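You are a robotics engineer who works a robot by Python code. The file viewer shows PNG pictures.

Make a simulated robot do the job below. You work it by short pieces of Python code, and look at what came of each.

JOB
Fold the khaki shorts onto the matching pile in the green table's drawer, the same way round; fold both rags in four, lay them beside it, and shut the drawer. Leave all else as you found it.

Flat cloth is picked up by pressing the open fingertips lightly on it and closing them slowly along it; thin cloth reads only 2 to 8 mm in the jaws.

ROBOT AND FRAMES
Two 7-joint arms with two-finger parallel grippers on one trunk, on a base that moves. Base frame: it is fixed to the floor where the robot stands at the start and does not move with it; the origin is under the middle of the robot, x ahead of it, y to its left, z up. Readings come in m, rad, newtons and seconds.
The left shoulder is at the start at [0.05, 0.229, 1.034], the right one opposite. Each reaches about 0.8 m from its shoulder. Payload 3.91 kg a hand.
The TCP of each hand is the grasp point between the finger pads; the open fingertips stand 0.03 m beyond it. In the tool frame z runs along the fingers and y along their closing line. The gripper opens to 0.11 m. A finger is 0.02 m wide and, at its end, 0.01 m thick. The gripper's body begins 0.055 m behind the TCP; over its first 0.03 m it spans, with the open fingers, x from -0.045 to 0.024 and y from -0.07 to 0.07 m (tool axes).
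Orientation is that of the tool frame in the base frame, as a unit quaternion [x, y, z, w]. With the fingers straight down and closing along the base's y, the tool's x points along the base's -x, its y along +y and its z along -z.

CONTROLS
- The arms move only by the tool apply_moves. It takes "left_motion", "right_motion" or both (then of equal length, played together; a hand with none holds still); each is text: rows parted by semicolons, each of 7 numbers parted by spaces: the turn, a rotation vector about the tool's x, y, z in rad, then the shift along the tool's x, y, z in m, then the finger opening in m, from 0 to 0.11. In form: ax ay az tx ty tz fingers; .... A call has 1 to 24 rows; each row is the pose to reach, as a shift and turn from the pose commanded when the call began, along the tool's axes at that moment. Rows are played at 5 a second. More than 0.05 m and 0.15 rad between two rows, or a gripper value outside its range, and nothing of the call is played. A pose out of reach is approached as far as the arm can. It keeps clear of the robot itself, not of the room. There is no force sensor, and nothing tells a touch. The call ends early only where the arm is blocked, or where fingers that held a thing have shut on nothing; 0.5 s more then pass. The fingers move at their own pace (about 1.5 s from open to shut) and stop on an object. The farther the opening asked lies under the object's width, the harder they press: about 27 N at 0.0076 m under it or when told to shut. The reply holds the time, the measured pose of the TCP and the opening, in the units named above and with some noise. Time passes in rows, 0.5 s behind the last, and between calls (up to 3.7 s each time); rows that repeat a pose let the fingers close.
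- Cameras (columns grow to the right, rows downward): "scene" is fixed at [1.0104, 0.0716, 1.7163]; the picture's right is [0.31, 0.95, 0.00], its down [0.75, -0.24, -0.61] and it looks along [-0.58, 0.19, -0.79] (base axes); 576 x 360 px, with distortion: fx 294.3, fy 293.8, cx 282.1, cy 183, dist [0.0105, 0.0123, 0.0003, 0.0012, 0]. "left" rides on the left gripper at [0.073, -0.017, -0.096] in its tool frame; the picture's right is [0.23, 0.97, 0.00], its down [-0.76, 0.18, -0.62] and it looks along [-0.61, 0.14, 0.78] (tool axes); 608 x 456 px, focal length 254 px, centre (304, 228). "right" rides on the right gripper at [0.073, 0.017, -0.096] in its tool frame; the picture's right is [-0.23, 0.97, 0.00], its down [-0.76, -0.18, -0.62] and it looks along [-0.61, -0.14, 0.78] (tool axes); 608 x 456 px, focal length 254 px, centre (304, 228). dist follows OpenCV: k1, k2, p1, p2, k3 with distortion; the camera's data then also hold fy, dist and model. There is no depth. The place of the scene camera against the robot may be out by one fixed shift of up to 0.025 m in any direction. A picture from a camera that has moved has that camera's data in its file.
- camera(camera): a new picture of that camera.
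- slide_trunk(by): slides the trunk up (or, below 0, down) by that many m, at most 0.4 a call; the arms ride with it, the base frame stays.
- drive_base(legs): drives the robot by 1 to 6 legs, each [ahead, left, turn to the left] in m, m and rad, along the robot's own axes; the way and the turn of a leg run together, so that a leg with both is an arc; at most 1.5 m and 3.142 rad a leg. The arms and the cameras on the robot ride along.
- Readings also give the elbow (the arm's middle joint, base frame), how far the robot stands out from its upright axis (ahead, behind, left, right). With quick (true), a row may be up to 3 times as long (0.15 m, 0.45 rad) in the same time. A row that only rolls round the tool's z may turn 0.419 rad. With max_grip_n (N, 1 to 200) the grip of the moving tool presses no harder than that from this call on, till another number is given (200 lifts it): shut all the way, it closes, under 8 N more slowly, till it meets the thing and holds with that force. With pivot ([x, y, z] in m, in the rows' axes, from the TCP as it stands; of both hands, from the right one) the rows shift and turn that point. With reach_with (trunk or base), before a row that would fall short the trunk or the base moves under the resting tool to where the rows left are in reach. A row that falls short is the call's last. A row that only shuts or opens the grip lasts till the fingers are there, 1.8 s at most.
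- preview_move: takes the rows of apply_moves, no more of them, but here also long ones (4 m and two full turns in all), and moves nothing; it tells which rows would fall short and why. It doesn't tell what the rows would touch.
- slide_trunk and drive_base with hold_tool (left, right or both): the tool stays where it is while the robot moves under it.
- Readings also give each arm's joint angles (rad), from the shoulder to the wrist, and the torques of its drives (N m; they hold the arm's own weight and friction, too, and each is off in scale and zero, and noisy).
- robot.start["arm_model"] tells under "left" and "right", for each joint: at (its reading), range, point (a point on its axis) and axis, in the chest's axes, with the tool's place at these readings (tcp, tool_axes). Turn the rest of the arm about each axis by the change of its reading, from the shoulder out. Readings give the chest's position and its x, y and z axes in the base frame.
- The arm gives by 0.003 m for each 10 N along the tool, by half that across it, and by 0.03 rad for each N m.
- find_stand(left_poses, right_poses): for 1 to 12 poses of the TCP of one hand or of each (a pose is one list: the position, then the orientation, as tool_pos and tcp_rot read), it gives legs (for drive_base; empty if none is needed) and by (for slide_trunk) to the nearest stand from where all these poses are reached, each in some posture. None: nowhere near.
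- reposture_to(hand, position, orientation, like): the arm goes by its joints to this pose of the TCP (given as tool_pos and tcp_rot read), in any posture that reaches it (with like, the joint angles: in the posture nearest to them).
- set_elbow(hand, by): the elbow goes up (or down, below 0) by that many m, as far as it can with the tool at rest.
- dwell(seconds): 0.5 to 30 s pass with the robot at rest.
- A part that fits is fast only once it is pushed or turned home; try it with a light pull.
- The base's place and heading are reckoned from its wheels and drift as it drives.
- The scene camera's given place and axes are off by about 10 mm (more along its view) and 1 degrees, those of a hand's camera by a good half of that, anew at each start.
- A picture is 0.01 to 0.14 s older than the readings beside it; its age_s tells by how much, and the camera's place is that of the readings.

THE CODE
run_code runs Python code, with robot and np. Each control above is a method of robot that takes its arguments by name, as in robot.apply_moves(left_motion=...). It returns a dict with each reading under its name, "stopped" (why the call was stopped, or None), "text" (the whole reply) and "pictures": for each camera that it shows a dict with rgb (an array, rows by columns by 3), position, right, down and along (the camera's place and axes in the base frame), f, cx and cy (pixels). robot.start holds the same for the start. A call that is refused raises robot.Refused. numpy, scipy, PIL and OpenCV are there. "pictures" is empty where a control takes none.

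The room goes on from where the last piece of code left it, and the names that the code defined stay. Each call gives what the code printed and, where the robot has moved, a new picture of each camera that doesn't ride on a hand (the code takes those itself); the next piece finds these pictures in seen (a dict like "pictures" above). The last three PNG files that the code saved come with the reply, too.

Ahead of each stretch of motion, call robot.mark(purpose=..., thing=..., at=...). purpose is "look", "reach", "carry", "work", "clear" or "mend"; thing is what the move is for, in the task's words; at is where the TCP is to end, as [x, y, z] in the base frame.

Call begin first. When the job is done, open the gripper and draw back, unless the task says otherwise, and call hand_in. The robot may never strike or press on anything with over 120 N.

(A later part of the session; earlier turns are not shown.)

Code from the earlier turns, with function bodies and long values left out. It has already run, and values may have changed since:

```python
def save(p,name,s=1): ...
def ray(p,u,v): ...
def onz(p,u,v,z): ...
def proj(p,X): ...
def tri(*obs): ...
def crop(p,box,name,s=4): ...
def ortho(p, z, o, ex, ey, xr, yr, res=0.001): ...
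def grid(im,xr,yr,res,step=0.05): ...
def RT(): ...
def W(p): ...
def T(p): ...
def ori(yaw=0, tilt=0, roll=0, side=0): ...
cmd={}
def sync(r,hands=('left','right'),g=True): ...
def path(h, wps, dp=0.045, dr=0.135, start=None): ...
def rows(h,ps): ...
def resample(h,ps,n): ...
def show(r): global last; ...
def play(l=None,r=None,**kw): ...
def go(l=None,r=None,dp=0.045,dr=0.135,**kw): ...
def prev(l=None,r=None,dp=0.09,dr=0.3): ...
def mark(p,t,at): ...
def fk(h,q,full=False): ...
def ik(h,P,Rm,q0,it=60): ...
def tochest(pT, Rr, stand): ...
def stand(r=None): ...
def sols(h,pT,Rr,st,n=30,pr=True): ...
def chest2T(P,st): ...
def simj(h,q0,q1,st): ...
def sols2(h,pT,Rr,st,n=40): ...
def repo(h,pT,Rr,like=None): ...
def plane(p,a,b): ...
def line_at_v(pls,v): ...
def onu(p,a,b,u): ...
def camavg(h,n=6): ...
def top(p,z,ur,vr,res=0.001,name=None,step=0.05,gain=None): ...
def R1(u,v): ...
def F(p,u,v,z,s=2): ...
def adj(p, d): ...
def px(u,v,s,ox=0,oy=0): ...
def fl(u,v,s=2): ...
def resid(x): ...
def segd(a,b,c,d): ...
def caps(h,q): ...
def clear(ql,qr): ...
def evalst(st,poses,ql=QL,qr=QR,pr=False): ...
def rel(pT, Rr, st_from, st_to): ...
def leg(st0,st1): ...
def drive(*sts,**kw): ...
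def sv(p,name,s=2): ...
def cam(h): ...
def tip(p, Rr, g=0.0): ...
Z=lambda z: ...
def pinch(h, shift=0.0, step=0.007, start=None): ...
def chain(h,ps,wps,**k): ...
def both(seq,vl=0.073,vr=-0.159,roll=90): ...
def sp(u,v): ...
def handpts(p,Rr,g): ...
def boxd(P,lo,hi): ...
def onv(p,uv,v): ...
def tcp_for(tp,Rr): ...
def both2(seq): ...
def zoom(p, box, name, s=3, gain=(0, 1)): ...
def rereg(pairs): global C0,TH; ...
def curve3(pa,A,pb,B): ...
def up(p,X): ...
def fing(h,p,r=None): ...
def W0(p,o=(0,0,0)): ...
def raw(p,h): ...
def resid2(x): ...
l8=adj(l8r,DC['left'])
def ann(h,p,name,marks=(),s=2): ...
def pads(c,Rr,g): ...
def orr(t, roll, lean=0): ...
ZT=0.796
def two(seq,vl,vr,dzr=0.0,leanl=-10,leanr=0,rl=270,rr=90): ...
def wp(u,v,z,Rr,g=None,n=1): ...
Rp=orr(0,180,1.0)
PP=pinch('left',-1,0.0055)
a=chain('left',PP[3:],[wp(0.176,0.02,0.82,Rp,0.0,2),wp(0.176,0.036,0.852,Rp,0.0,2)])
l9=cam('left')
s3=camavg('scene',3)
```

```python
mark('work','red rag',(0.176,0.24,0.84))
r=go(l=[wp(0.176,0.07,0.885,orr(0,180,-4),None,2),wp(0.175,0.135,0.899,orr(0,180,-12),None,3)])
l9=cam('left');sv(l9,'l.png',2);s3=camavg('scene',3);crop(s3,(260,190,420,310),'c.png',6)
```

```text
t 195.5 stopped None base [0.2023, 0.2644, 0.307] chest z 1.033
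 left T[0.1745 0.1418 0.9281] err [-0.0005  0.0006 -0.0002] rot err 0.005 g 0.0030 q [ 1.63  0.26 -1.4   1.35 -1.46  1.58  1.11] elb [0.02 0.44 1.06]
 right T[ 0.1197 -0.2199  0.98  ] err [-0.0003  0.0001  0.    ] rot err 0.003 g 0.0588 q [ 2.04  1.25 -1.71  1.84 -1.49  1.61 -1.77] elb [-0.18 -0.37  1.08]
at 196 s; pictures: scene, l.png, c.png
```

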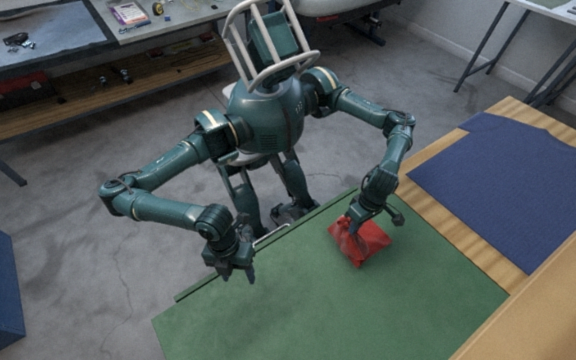

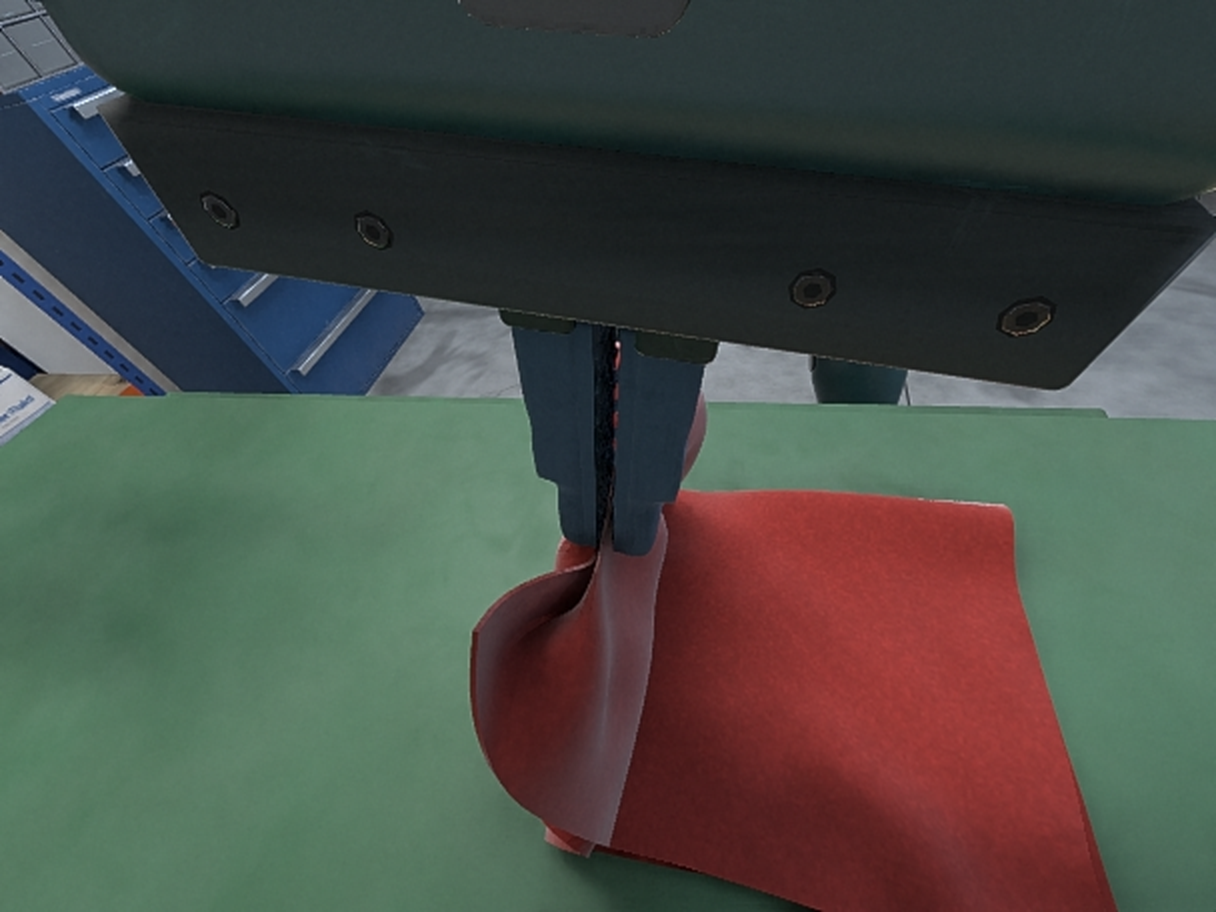

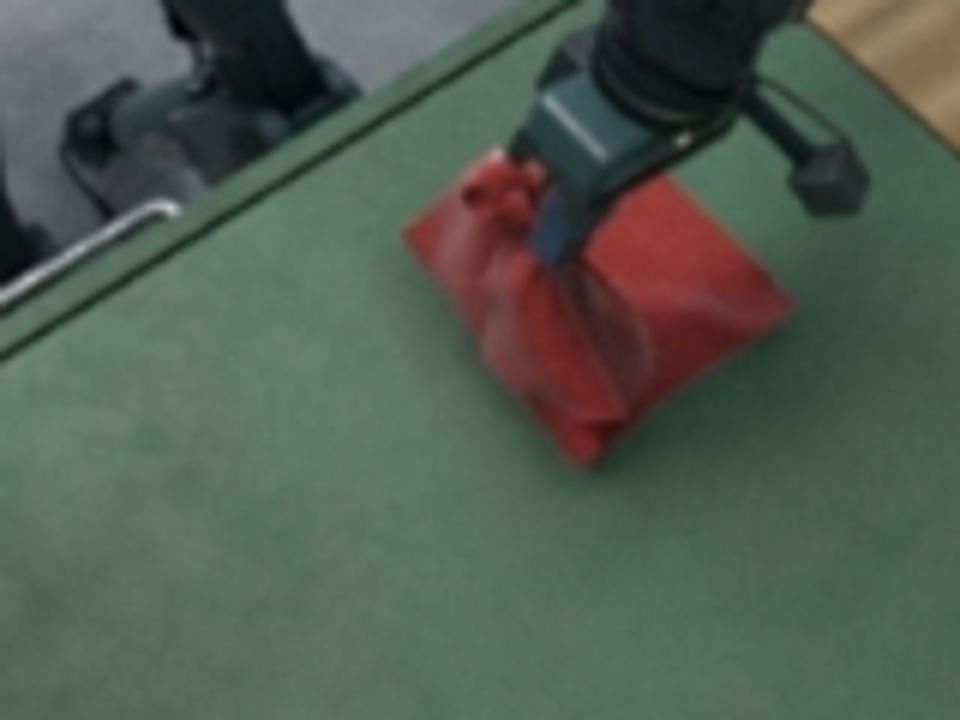

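```python
LW=[wp(0.175,0.19,0.877,orr(0,180,-28),None,3),wp(0.175,0.223,0.838,orr(0,180,-41),None,3),wp(0.175,0.233,0.816,orr(0,180,-46),None,2)]
res=prev(l=LW)
print(handpts(*path('left',LW)[-1])[:,2].min())
if 'every row' in res['text']:
    r=go(l=LW)
    l9=cam('left');sv(l9,'l.png',2);s3=camavg('scene',3);top(s3,0.805,(0.03,0.32),(0.05,0.38),0.0004,'c.png')
```

```text
every row is in reach
0.8088066019966134
t 197.7 stopped None base [0.2023, 0.2644, 0.307] chest z 1.033
 left T[0.1751 0.2559 0.8368] err [ 0.0001  0.0014 -0.    ] rot err 0.004 g 0.0030 q [ 1.15  0.76 -1.17  1.57 -1.24  1.15  0.62] elb [-0.06  0.58  0.94]
 right T[ 0.1198 -0.2197  0.9801] err [-0.0002  0.0003  0.0001] rot err 0.003 g 0.0588 q [ 2.04  1.25 -1.71  1.84 -1.49  1.61 -1.77] elb [-0.18 -0.37  1.08]
at 198 s; pictures: scene, l.png, c.png
```

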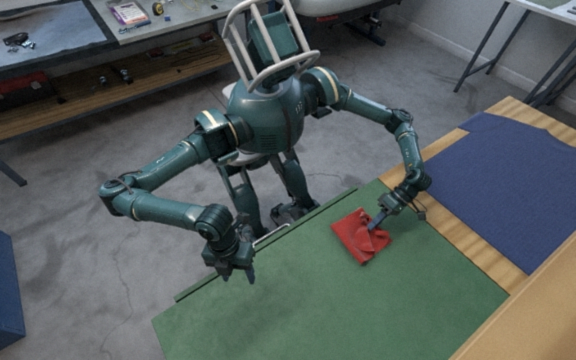

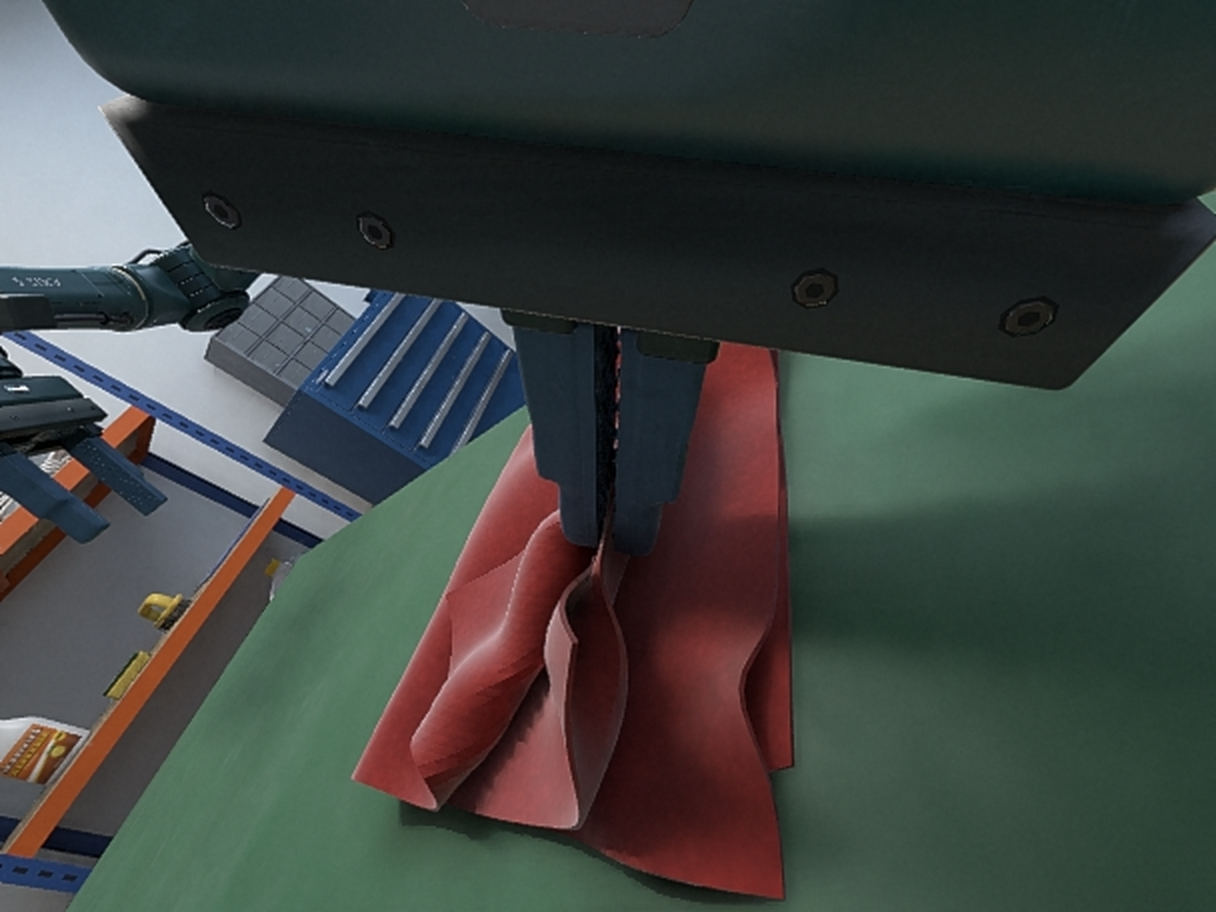

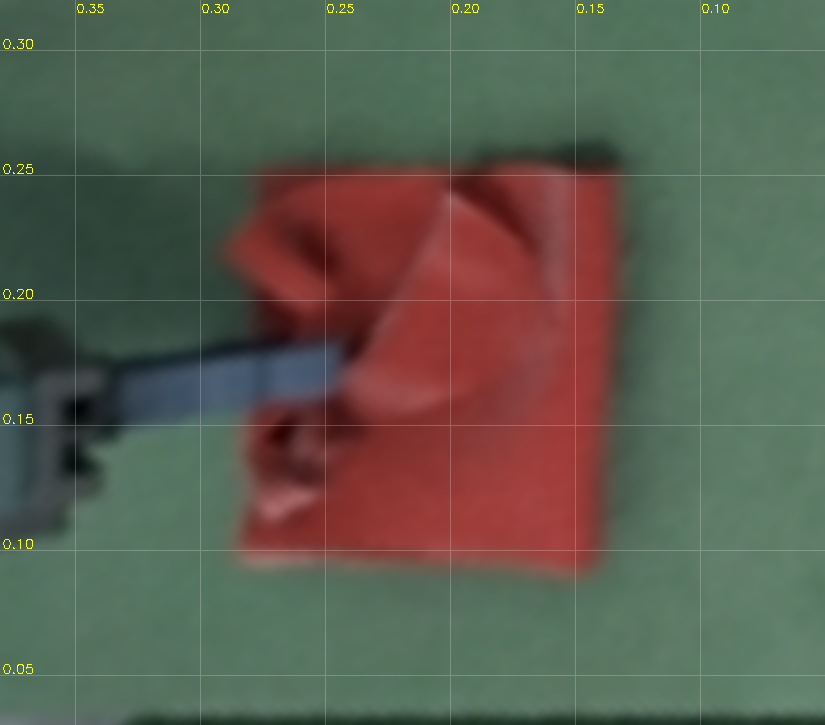

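```python
LW=[wp(0.175,0.243,0.818,orr(0,180,-32),0.025,2),wp(0.175,0.256,0.812,orr(0,180,-8),0.05,3),wp(0.175,0.262,0.8075,orr(0,180,0),0.05,1),wp(0.175,0.312,0.8065,orr(0,180,0),0.05,4),wp(0.175,0.325,0.83,orr(0,180,0),0.05,1),wp(0.16,0.23,0.89,orr(15,180,0),0.03,3)]
res=prev(l=LW)
if 'every row' in res['text']:
    mark('clear','red rag',LW[-1][0])
    r=go(l=LW)
    l9=camavg('left',3);sv(l9,'l.png',2);s3=camavg('scene',3);top(s3,0.805,(0.03,0.32),(0.05,0.38),0.0004,'c.png')
```

```text
every row is in reach
t 201.8 stopped None base [0.2023, 0.2644, 0.307] chest z 1.033
 left T[0.1523 0.2309 0.9191] err [0.0001 0.0009 0.0001] rot err 0.003 g 0.0303 q [ 1.63  0.5  -1.42  1.77 -1.74  1.66  1.25] elb [-0.    0.51  1.05]
 right T[ 0.1199 -0.2196  0.9799] err [-0.0001  0.0004 -0.0001] rot err 0.003 g 0.0588 q [ 2.04  1.25 -1.71  1.84 -1.49  1.61 -1.77] elb [-0.18 -0.37  1.08]
at 202 s; pictures: scene, l.png, c.png
```

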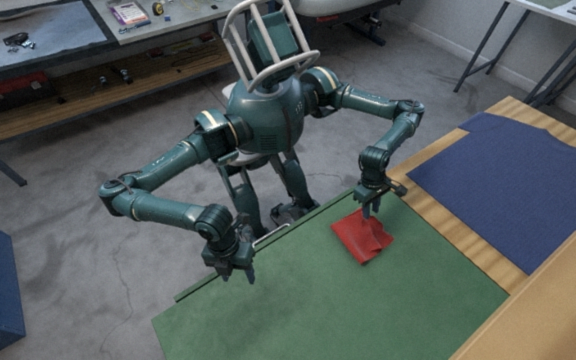

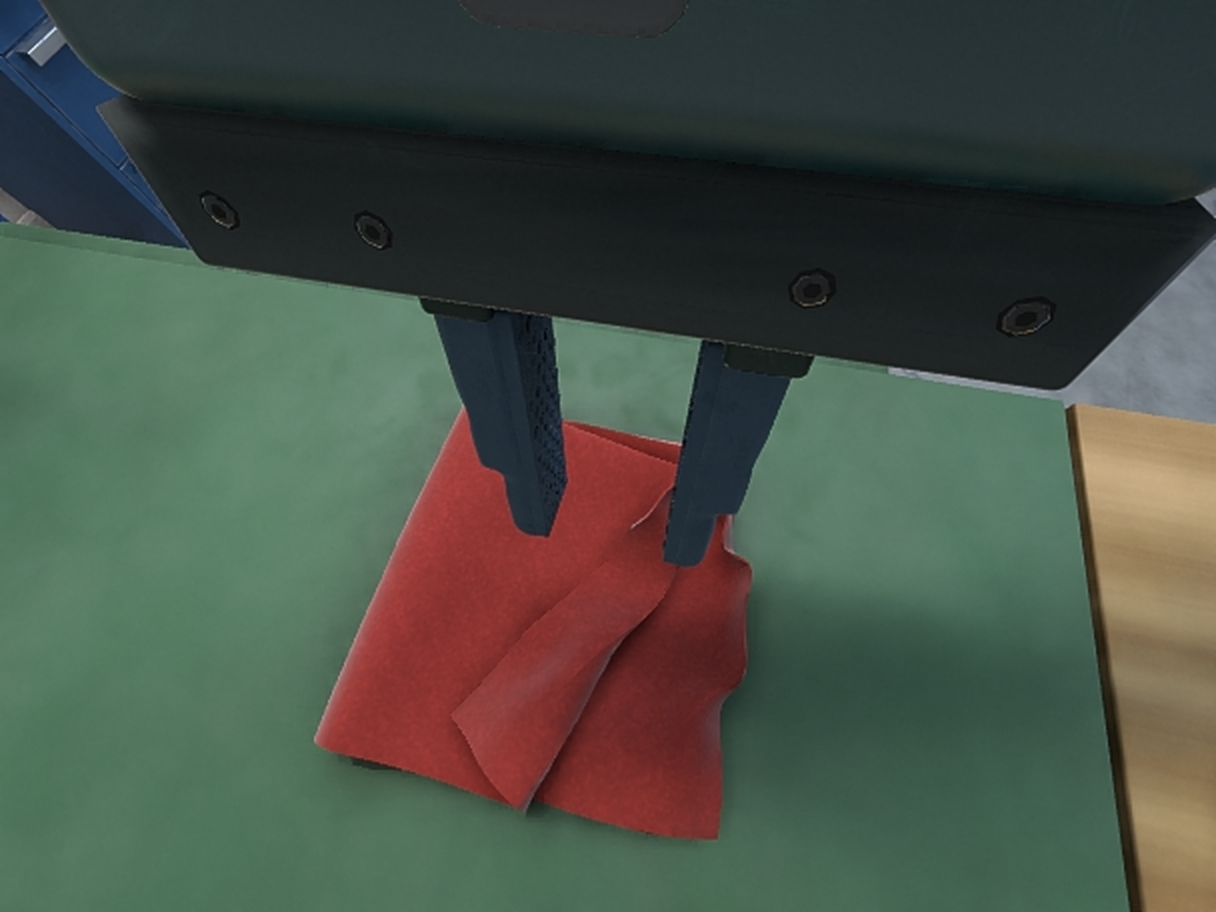

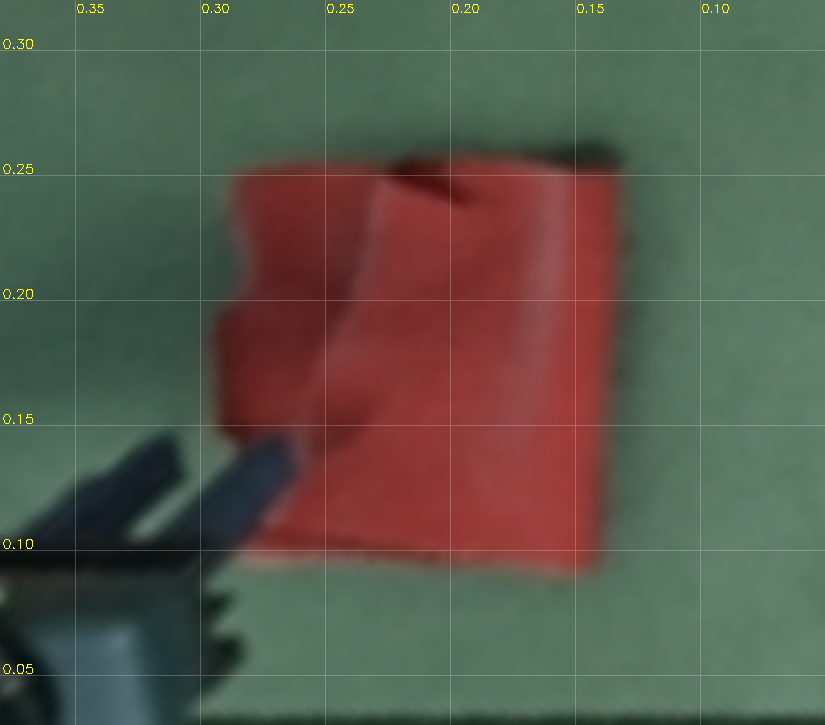

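```python
def so(s,u,v,z): return (s,*proj(s,W((u,v,z)))[0])
for n,a,b in (('flap corner',(452,717),(0.238,0.193)),('fold end',(525,810),(0.254,0.227)),('far right corner',(315,742),(0.253,0.132)),('far left',(718,838),(0.25,0.287))):
    X,e=tri((l9,*fl(*a)),so(s3,*b,0.805));print(n,T(X),np.round(e,4))
top(l9,0.806,(0.07,0.28),(0.1,0.32),0.00025,'a.png',0.02,gain=(10,1.6))
```

```text
flap corner [0.2337 0.1839 0.8173] [0.0071 0.0071]
fold end [0.2528 0.2185 0.8162] [0.0038 0.0038]
far right corner [0.2511 0.1294 0.8084] [0.0027 0.0027]
far left [0.2474 0.2889 0.7991] [0.0023 0.0023]
at 202 s; pictures: a.png
```

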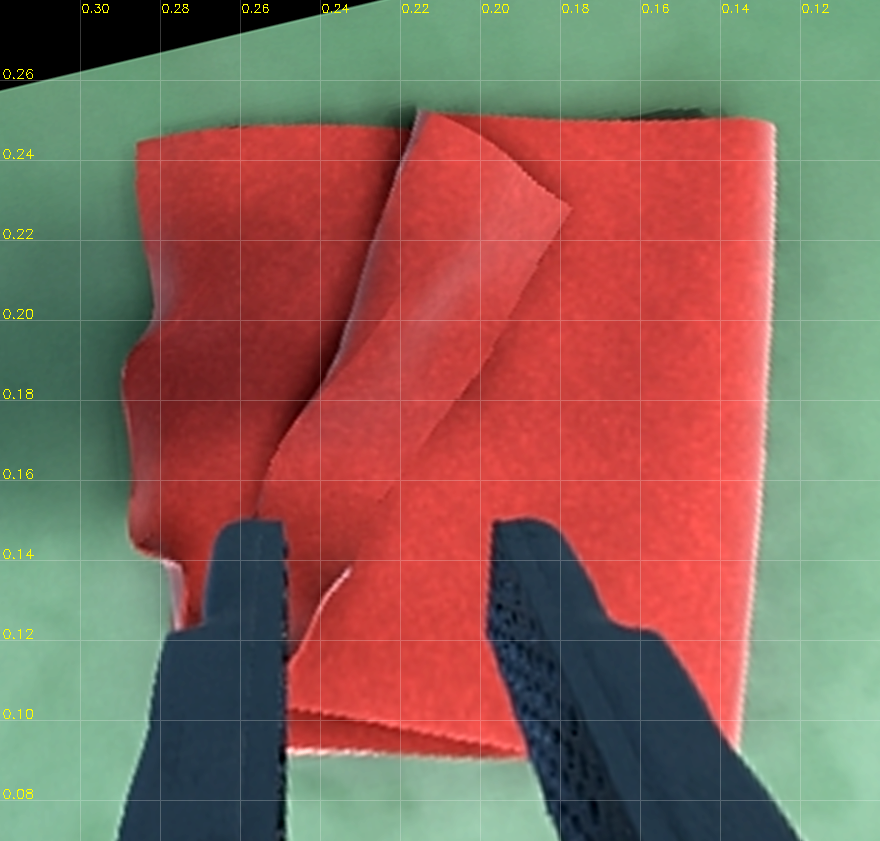

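```python
Rb=ori(-20,0,180)
LW=[wp(0.203,0.166,0.835,Rb,0.0,3),wp(0.205,0.170,0.8055,Rb,0.0,2),wp(0.222,0.215,0.8045,Rb,0.0,3),wp(0.238,0.262,0.806,Rb,0.0,3),wp(0.246,0.288,0.808,Rb,0.0,2),wp(0.24,0.30,0.835,Rb,0.0,1),wp(0.13,0.21,0.90,orr(20,180,0),0.0,3)]
res=prev(l=LW)
if 'every row' in res['text']:
    mark('mend','red rag',LW[4][0])
    r=go(l=LW)
    l9=camavg('left',3);sv(l9,'l.png',2);s3=camavg('scene',3);top(s3,0.805,(0.03,0.32),(0.05,0.38),0.0004,'c.png')
```

```text
every row is in reach
t 206.2 stopped None base [0.2023, 0.2644, 0.307] chest z 1.032
 left T[0.1191 0.211  0.9284] err [-0.0006  0.001   0.0002] rot err 0.005 g 0.0000 q [ 1.67  0.48 -1.44  1.93 -1.78  1.66  1.42] elb [0.   0.5  1.06]
 right T[ 0.1198 -0.2195  0.9798] err [-0.0002  0.0005 -0.0002] rot err 0.003 g 0.0588 q [ 2.05  1.25 -1.71  1.84 -1.49  1.61 -1.77] elb [-0.18 -0.37  1.08]
at 206 s; pictures: scene, l.png, c.png
```

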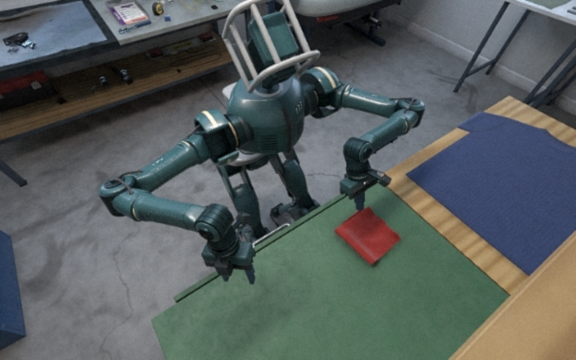

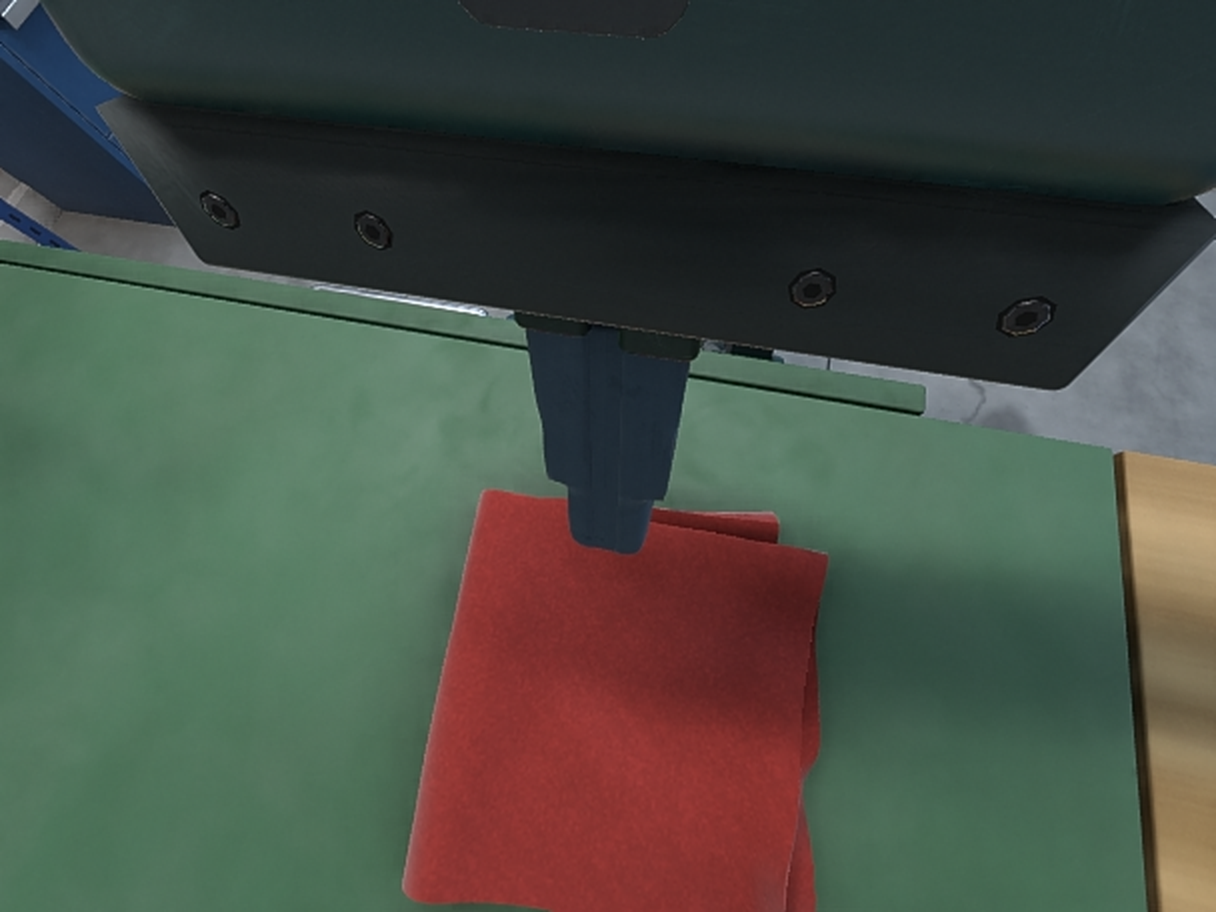

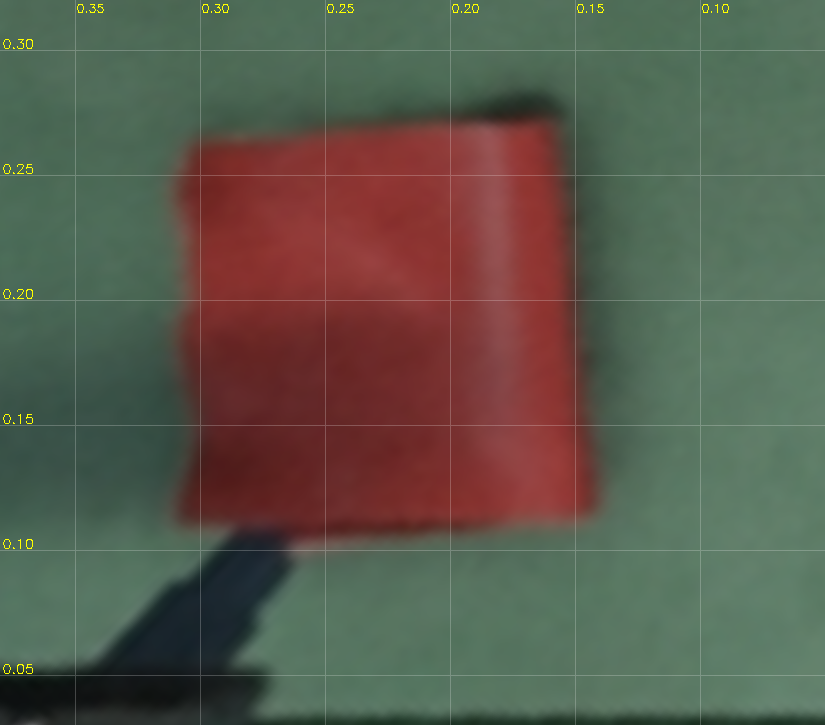

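```python
Rp=ori(2,0,180)
LW=[wp(0.145,0.228,0.83,Rp,0.075,4),wp(0.145,0.228,0.807,Rp,0.075,1),wp(0.145,0.228,0.7985,Rp,0.075,2)]
mark('carry','red rag',(0.055,0.228,0.829))
r=go(l=LW)
e=T(r['left_tool_pos'])[2]-T(cmd['left'][0])[2];print(e)
zz=0.7985 if e>0.0012 else 0.797
Rq=ori(-1.5,0,180)
LW=[wp(0.13,0.228,zz,Rp,None,1),wp(0.053,0.228,zz,Rq,None,5),wp(0.053,0.228,0.83,Rq,None,2),wp(0.10,0.18,0.94,orr(10,140,-10),0.05,5)]
res=prev(l=LW)
if 'every row' in res['text']:
    r=go(l=LW)
    l9=camavg('left',3);sv(l9,'l.png',1.5);s3=camavg('scene',3);top(s3,0.805,(-0.05,0.27),(0.05,0.38),0.0004,'c.png');r9=camavg('right',4);sv(r9,'r.png',2)
```

```text
t 208.0 stopped None base [0.2023, 0.2644, 0.307] chest z 1.032
 left T[0.1448 0.2291 0.8309] err [-0.0002  0.0011  0.0024] rot err 0.003 g 0.0747 q [ 1.48  0.46 -1.49  1.61 -1.65  1.61  1.19] elb [0.01 0.5  1.01]
 right T[ 0.1194 -0.2197  0.9803] err [-0.0006  0.0003  0.0003] rot err 0.003 g 0.0588 q [ 2.05  1.25 -1.71  1.84 -1.49  1.61 -1.77] elb [-0.18 -0.37  1.08]
0.0023999999999999577
every row is in reach
t 211.2 stopped None base [0.2023, 0.2644, 0.307] chest z 1.034
 left T[0.0945 0.1859 0.9693] err [-0.0003  0.0007  0.0002] rot err 0.002 g 0.0503 q [ 1.67  0.48 -1.3   1.86 -1.53  1.64  2.09] elb [0.   0.5  1.07]
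 right T[ 0.1198 -0.2197  0.9799] err [-0.0002  0.0003 -0.0001] rot err 0.003 g 0.0588 q [ 2.04  1.25 -1.72  1.84 -1.49  1.61 -1.77] elb [-0.18 -0.37  1.08]
at 211 s; pictures: scene, l.png, c.png, r.png
```

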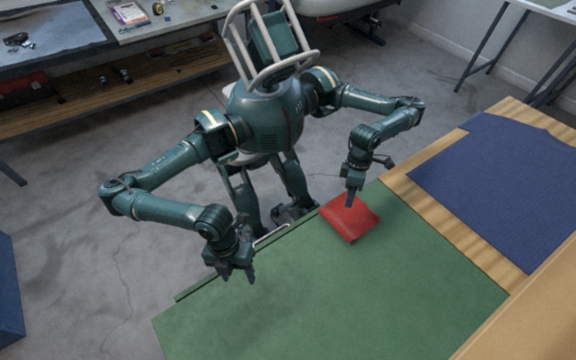

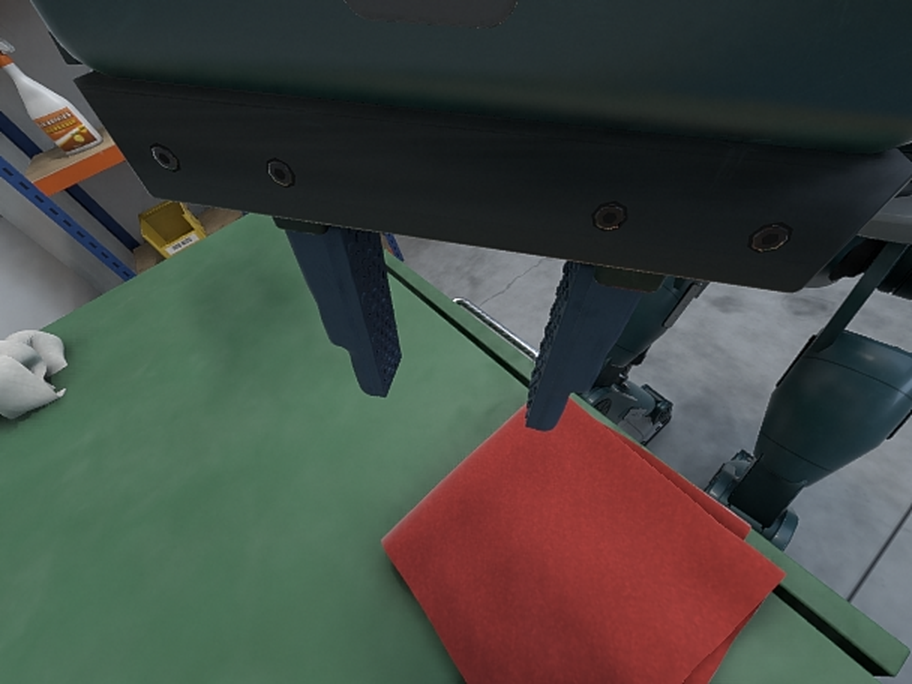

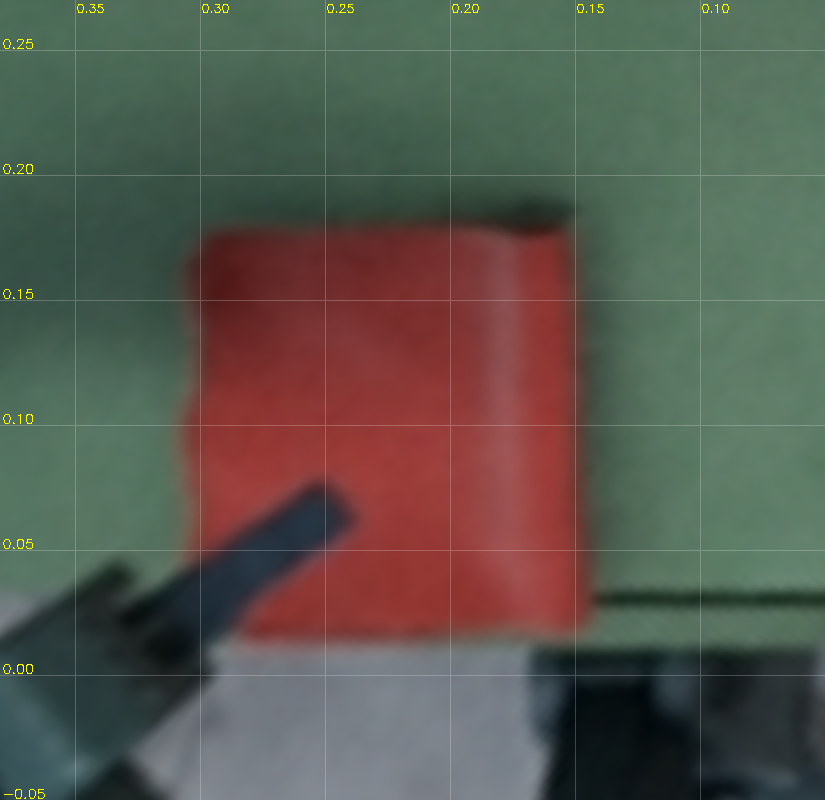

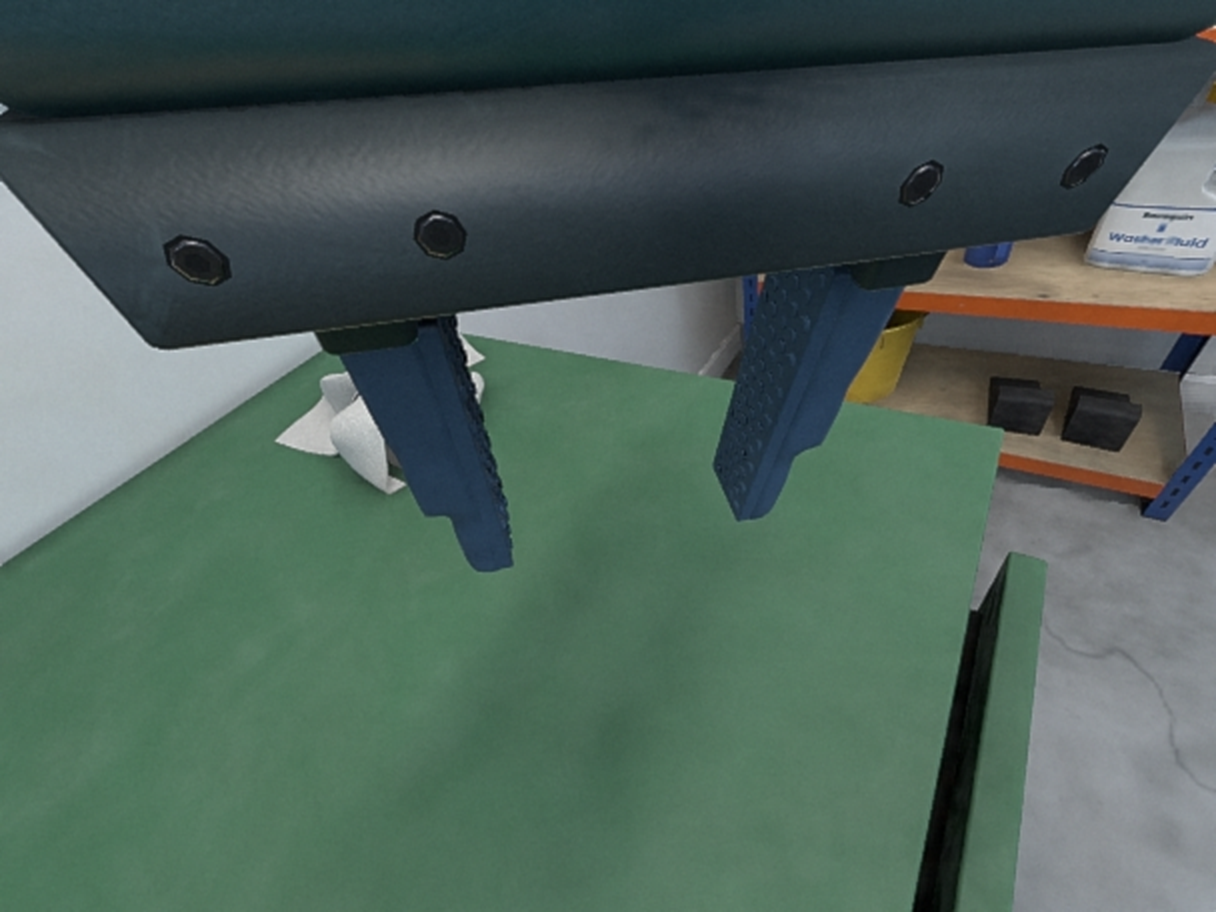

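```python
mark('reach','white rag',(0.39,-0.26,0.84))
r=drive((-0.315,-0.29,0))
LW=[((0.33,-0.20,0.93),ori(-10,38,180),0.07,8)]
RW=[((0.27,-0.47,0.97),ori(15,28,0),0.09,8)]
res=prev(l=LW,r=RW)
if 'every row' in res['text']:
    r=go(l=LW,r=RW)
    l10=camavg('left',5);r10=camavg('right',6);sv(l10,'l.png',2);sv(r10,'r.png',2)
```

```text
t 215.6 stopped None base [0.3516, -0.1348, 0.317] chest z 1.034
 left T[ 0.1123 -0.2401  0.9684] err [0. 0. 0.] rot err 0.000 g 0.0503 q [ 1.67  0.48 -1.3   1.86 -1.53  1.64  2.08] elb [0.02 0.07 1.07]
 right T[ 0.1403 -0.6457  0.9802] err [0. 0. 0.] rot err 0.000 g 0.0588 q [ 2.04  1.25 -1.72  1.84 -1.49  1.61 -1.77] elb [-0.16 -0.8   1.08]
stand [-0.313 -0.278  0.123  1.034]
every row is in reach
t 217.8 stopped None base [0.3516, -0.135, 0.317] chest z 1.034
 left T[ 0.3299 -0.1996  0.9304] err [-0.0001  0.0004  0.0004] rot err 0.003 g 0.0707 q [ 1.62  0.41 -1.5   1.37 -2.03  1.2   0.86] elb [0.03 0.05 1.05]
 right T[ 0.2702 -0.4701  0.9696] err [ 0.0002 -0.0001 -0.0004] rot err 0.003 g 0.0899 q [ 1.88  0.74 -1.69  1.57 -1.61  1.25 -2.54] elb [-0.03 -0.7   1.1 ]
at 218 s; pictures: scene, l.png, r.png
```

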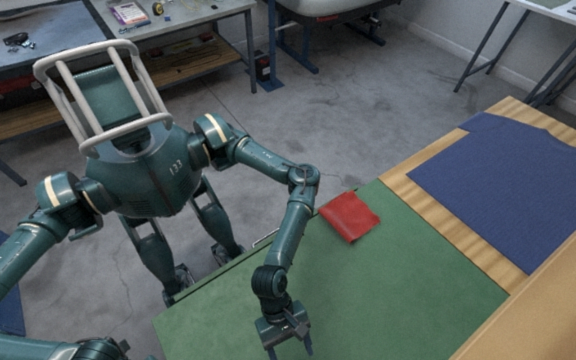

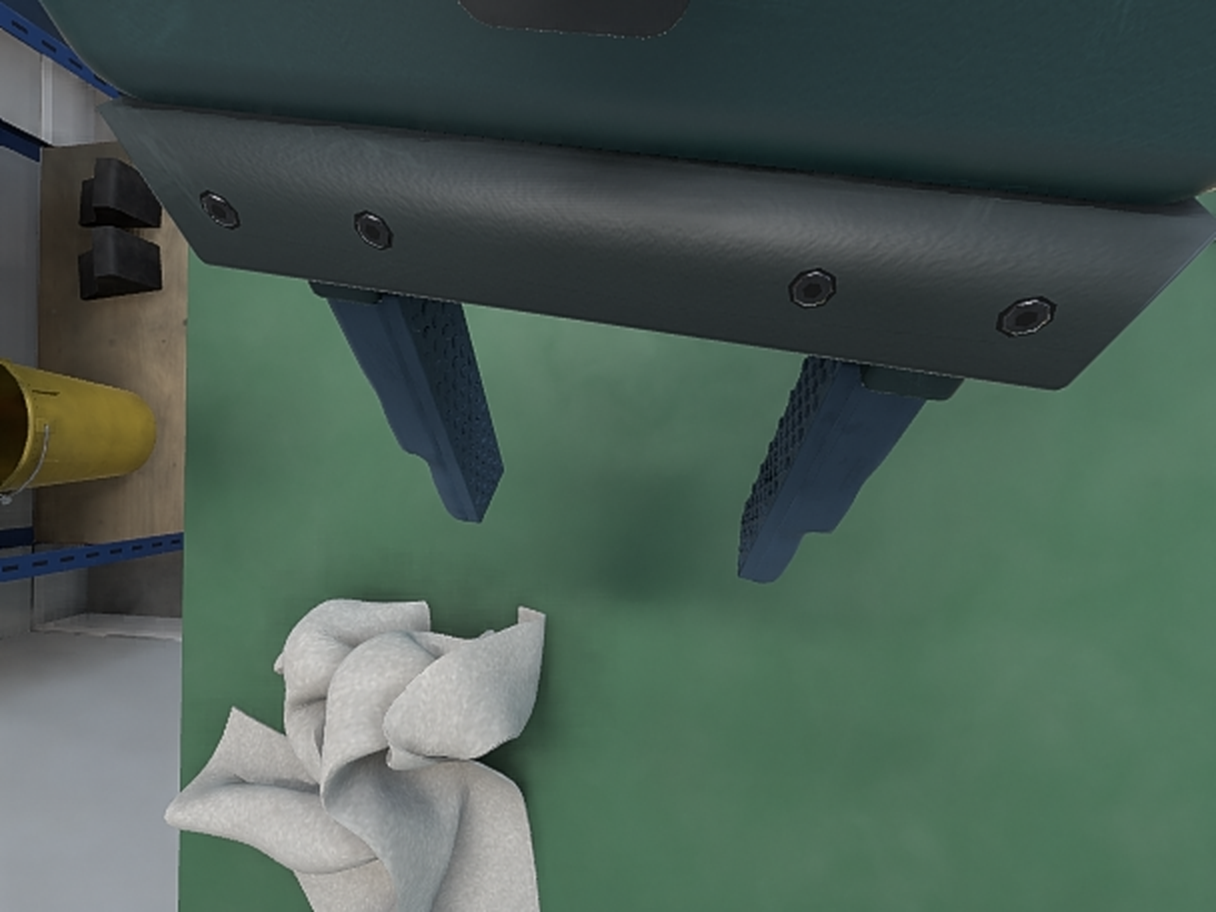

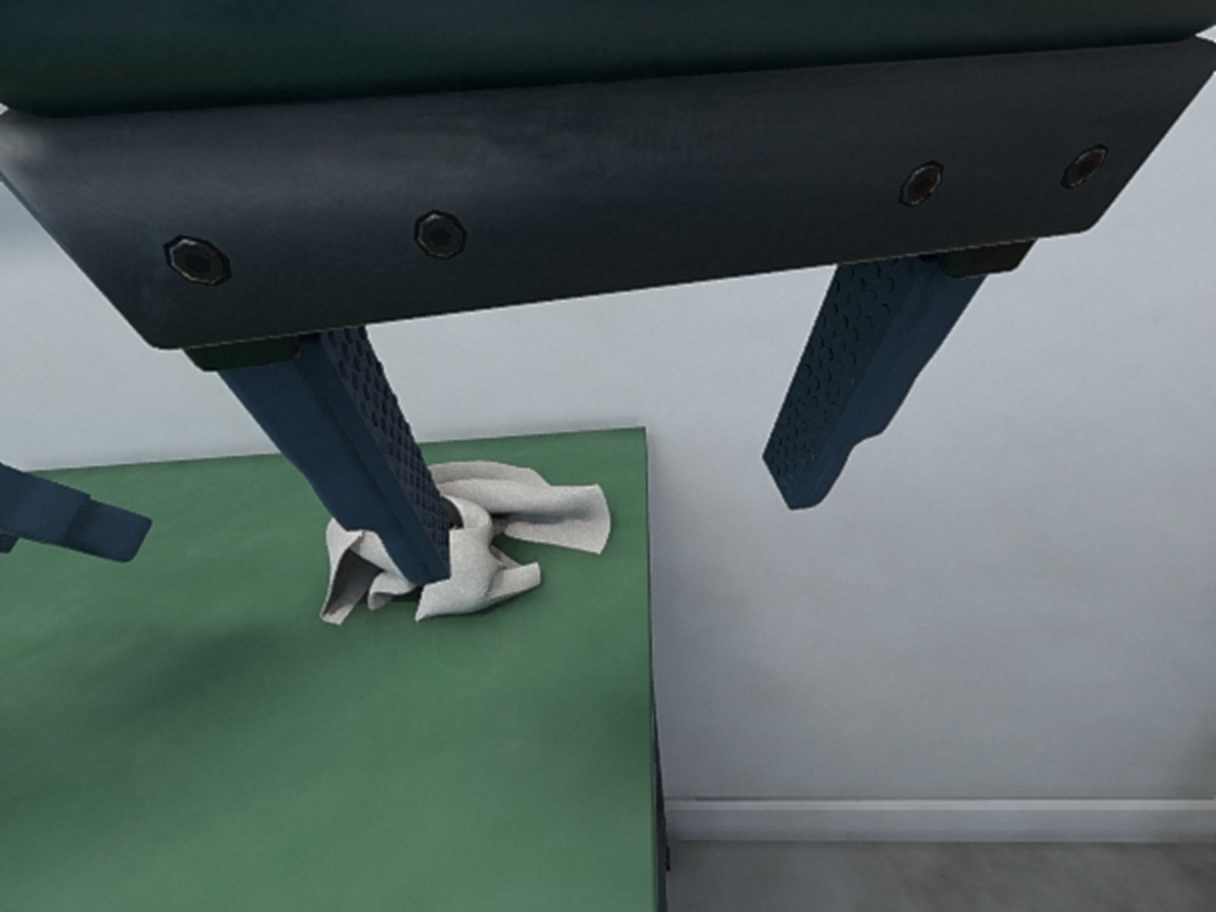

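```python
rereg([(F(r10,645,427,ZT),(0.7226,-0.466)),(F(r10,657,905,ZT),(None,-0.466)),(F(r10,40,471,ZT),(0.7226,None)),(F(l10,188,260,ZT),(None,-0.466)),(F(l10,179,900,ZT),(None,-0.466))])
zoom(l10,(150,570,580,912),'a.png',3,(60,1.9));zoom(r10,(300,440,630,650),'b.png',4,(40,1.6));zoom(r9o if 'r9o' in globals() else l8,(160,420,470,590),'c.png',4,(40,1.5))
for n,a,b in (('w2 tip',(519,607),(340,625)),('w2 fold',(545,614),(319,617)),('w3',(233,708),(599,553)),('w4',(427,602),(416,621)),('right tip',(166,816),(598,485))):
    X,e=tri((l10,*fl(*a)),(r10,*fl(*b)));print(n,T(X),np.round(e,4))
```

```text
rereg [-0.0078  0.0017] 0.2548650298225901 [ 0.0001 -0.0024 -0.0041 -0.0001  0.0028  0.0037  0.0001]
w2 tip [ 0.4125 -0.2669  0.7951] [0.0003 0.0003]
w2 fold [ 0.4145 -0.2522  0.8001] [0.0003 0.0003]
w3 [ 0.4766 -0.4326  0.795 ] [0.0012 0.0012]
w4 [ 0.4128 -0.3181  0.7948] [0.0007 0.0007]
right tip [ 0.5114 -0.4331  0.8326] [0.0018 0.0018]
at 218 s; pictures: a.png, b.png, c.png
```

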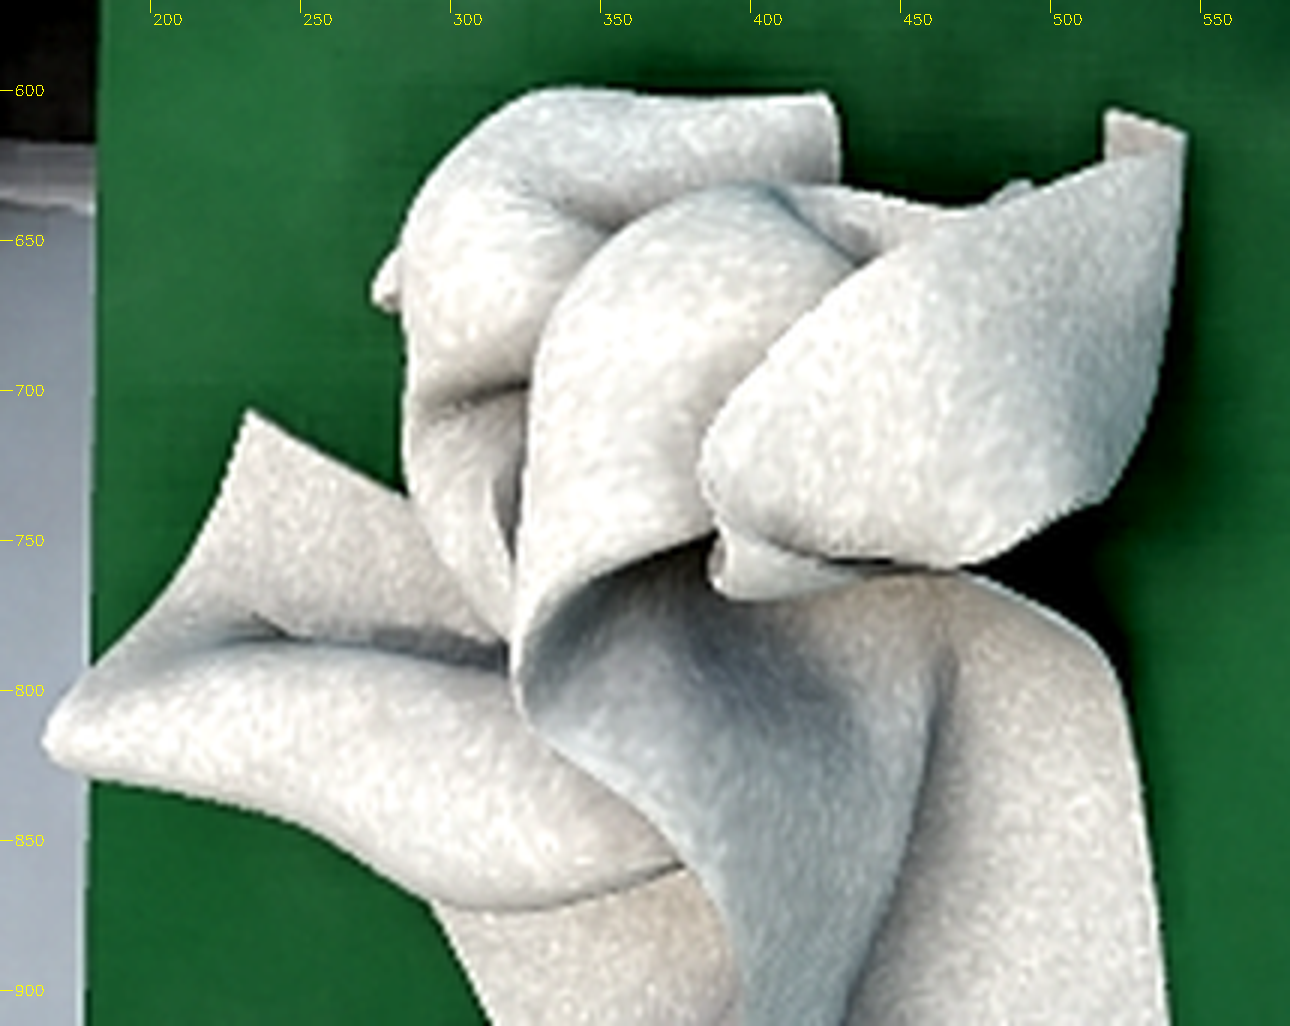

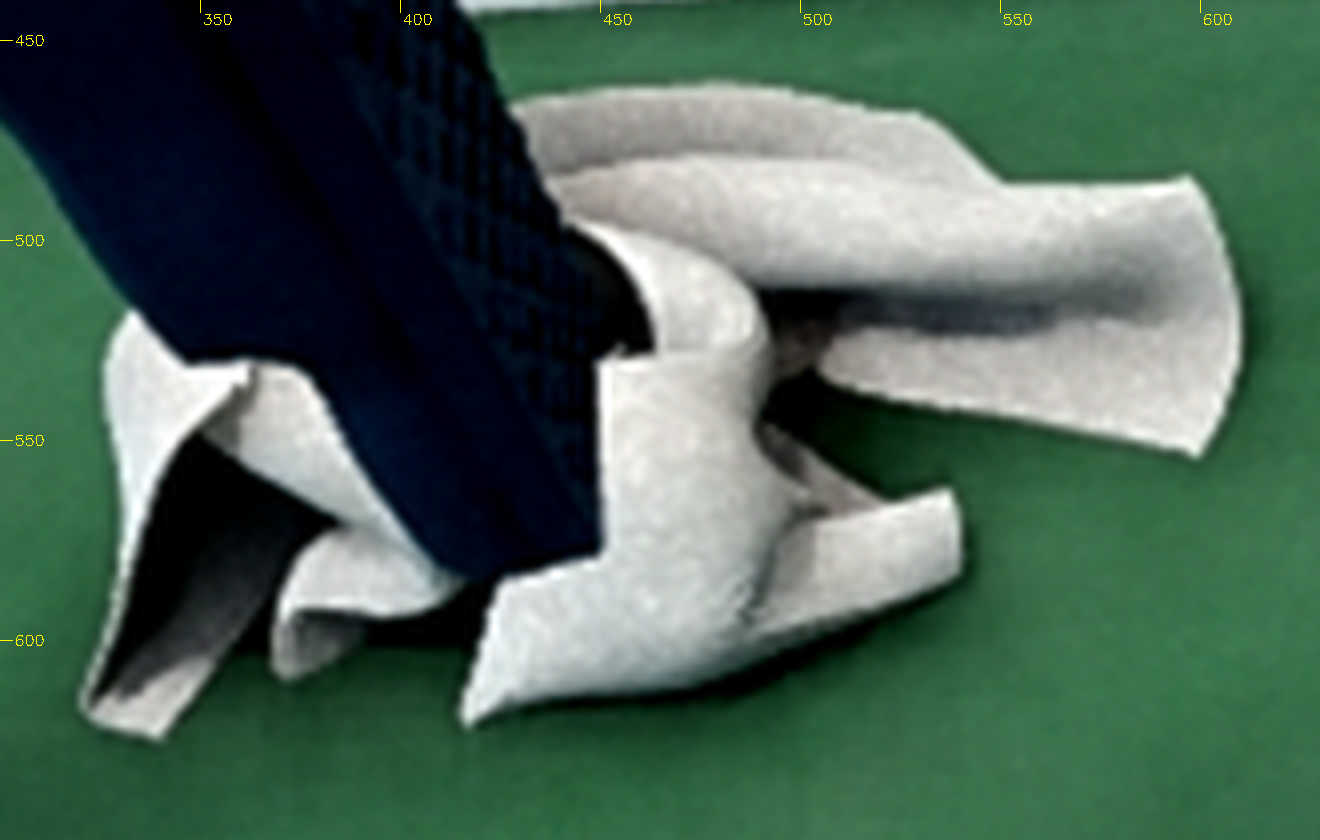

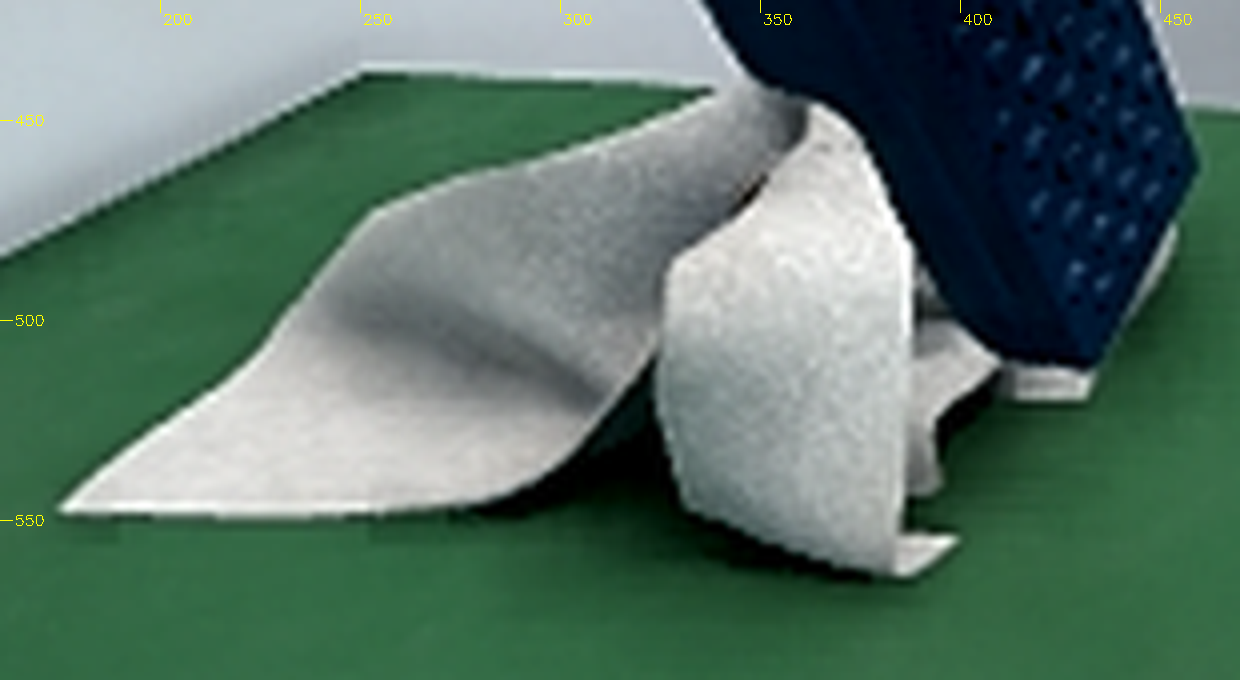

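```python
RB=ori(-14,40,180);gB=np.array([0.417,-0.259,0])
LW=[(tip(gB+Z(0.835)+[-0.03,0.008,0],RB),RB,0.034,4)]
res=prev(l=LW+[(tip(gB+Z(0.798),RB),RB,0.034,2)])
if 'every row' in res['text']:
    mark('reach','white rag',tip(gB+Z(0.798),RB))
    r=go(l=LW)
    l11=cam('left');ann('left',l11,'l.png',pads(gB+Z(0.798)+[0.006,-0.0015,0.005],RB,0.037));r11=camavg('right',3);zoom(r11,(200,420,630,680),'b.png',3,(20,1.4))
```

```text
every row is in reach
t 219.2 stopped None base [0.3516, -0.135, 0.317] chest z 1.034
 left T[ 0.3754 -0.2488  0.8643] err [-0.0003 -0.0006 -0.0001] rot err 0.008 g 0.0340 q [ 1.5   0.23 -1.54  1.1  -2.1   1.01  0.78] elb [ 0.05 -0.    1.01]
 right T[ 0.2757 -0.473   0.97  ] err [-0.     -0.0001  0.    ] rot err 0.003 g 0.0899 q [ 1.88  0.74 -1.68  1.57 -1.61  1.25 -2.54] elb [-0.03 -0.7   1.1 ]
at 219 s; pictures: scene, l.png, b.png
```

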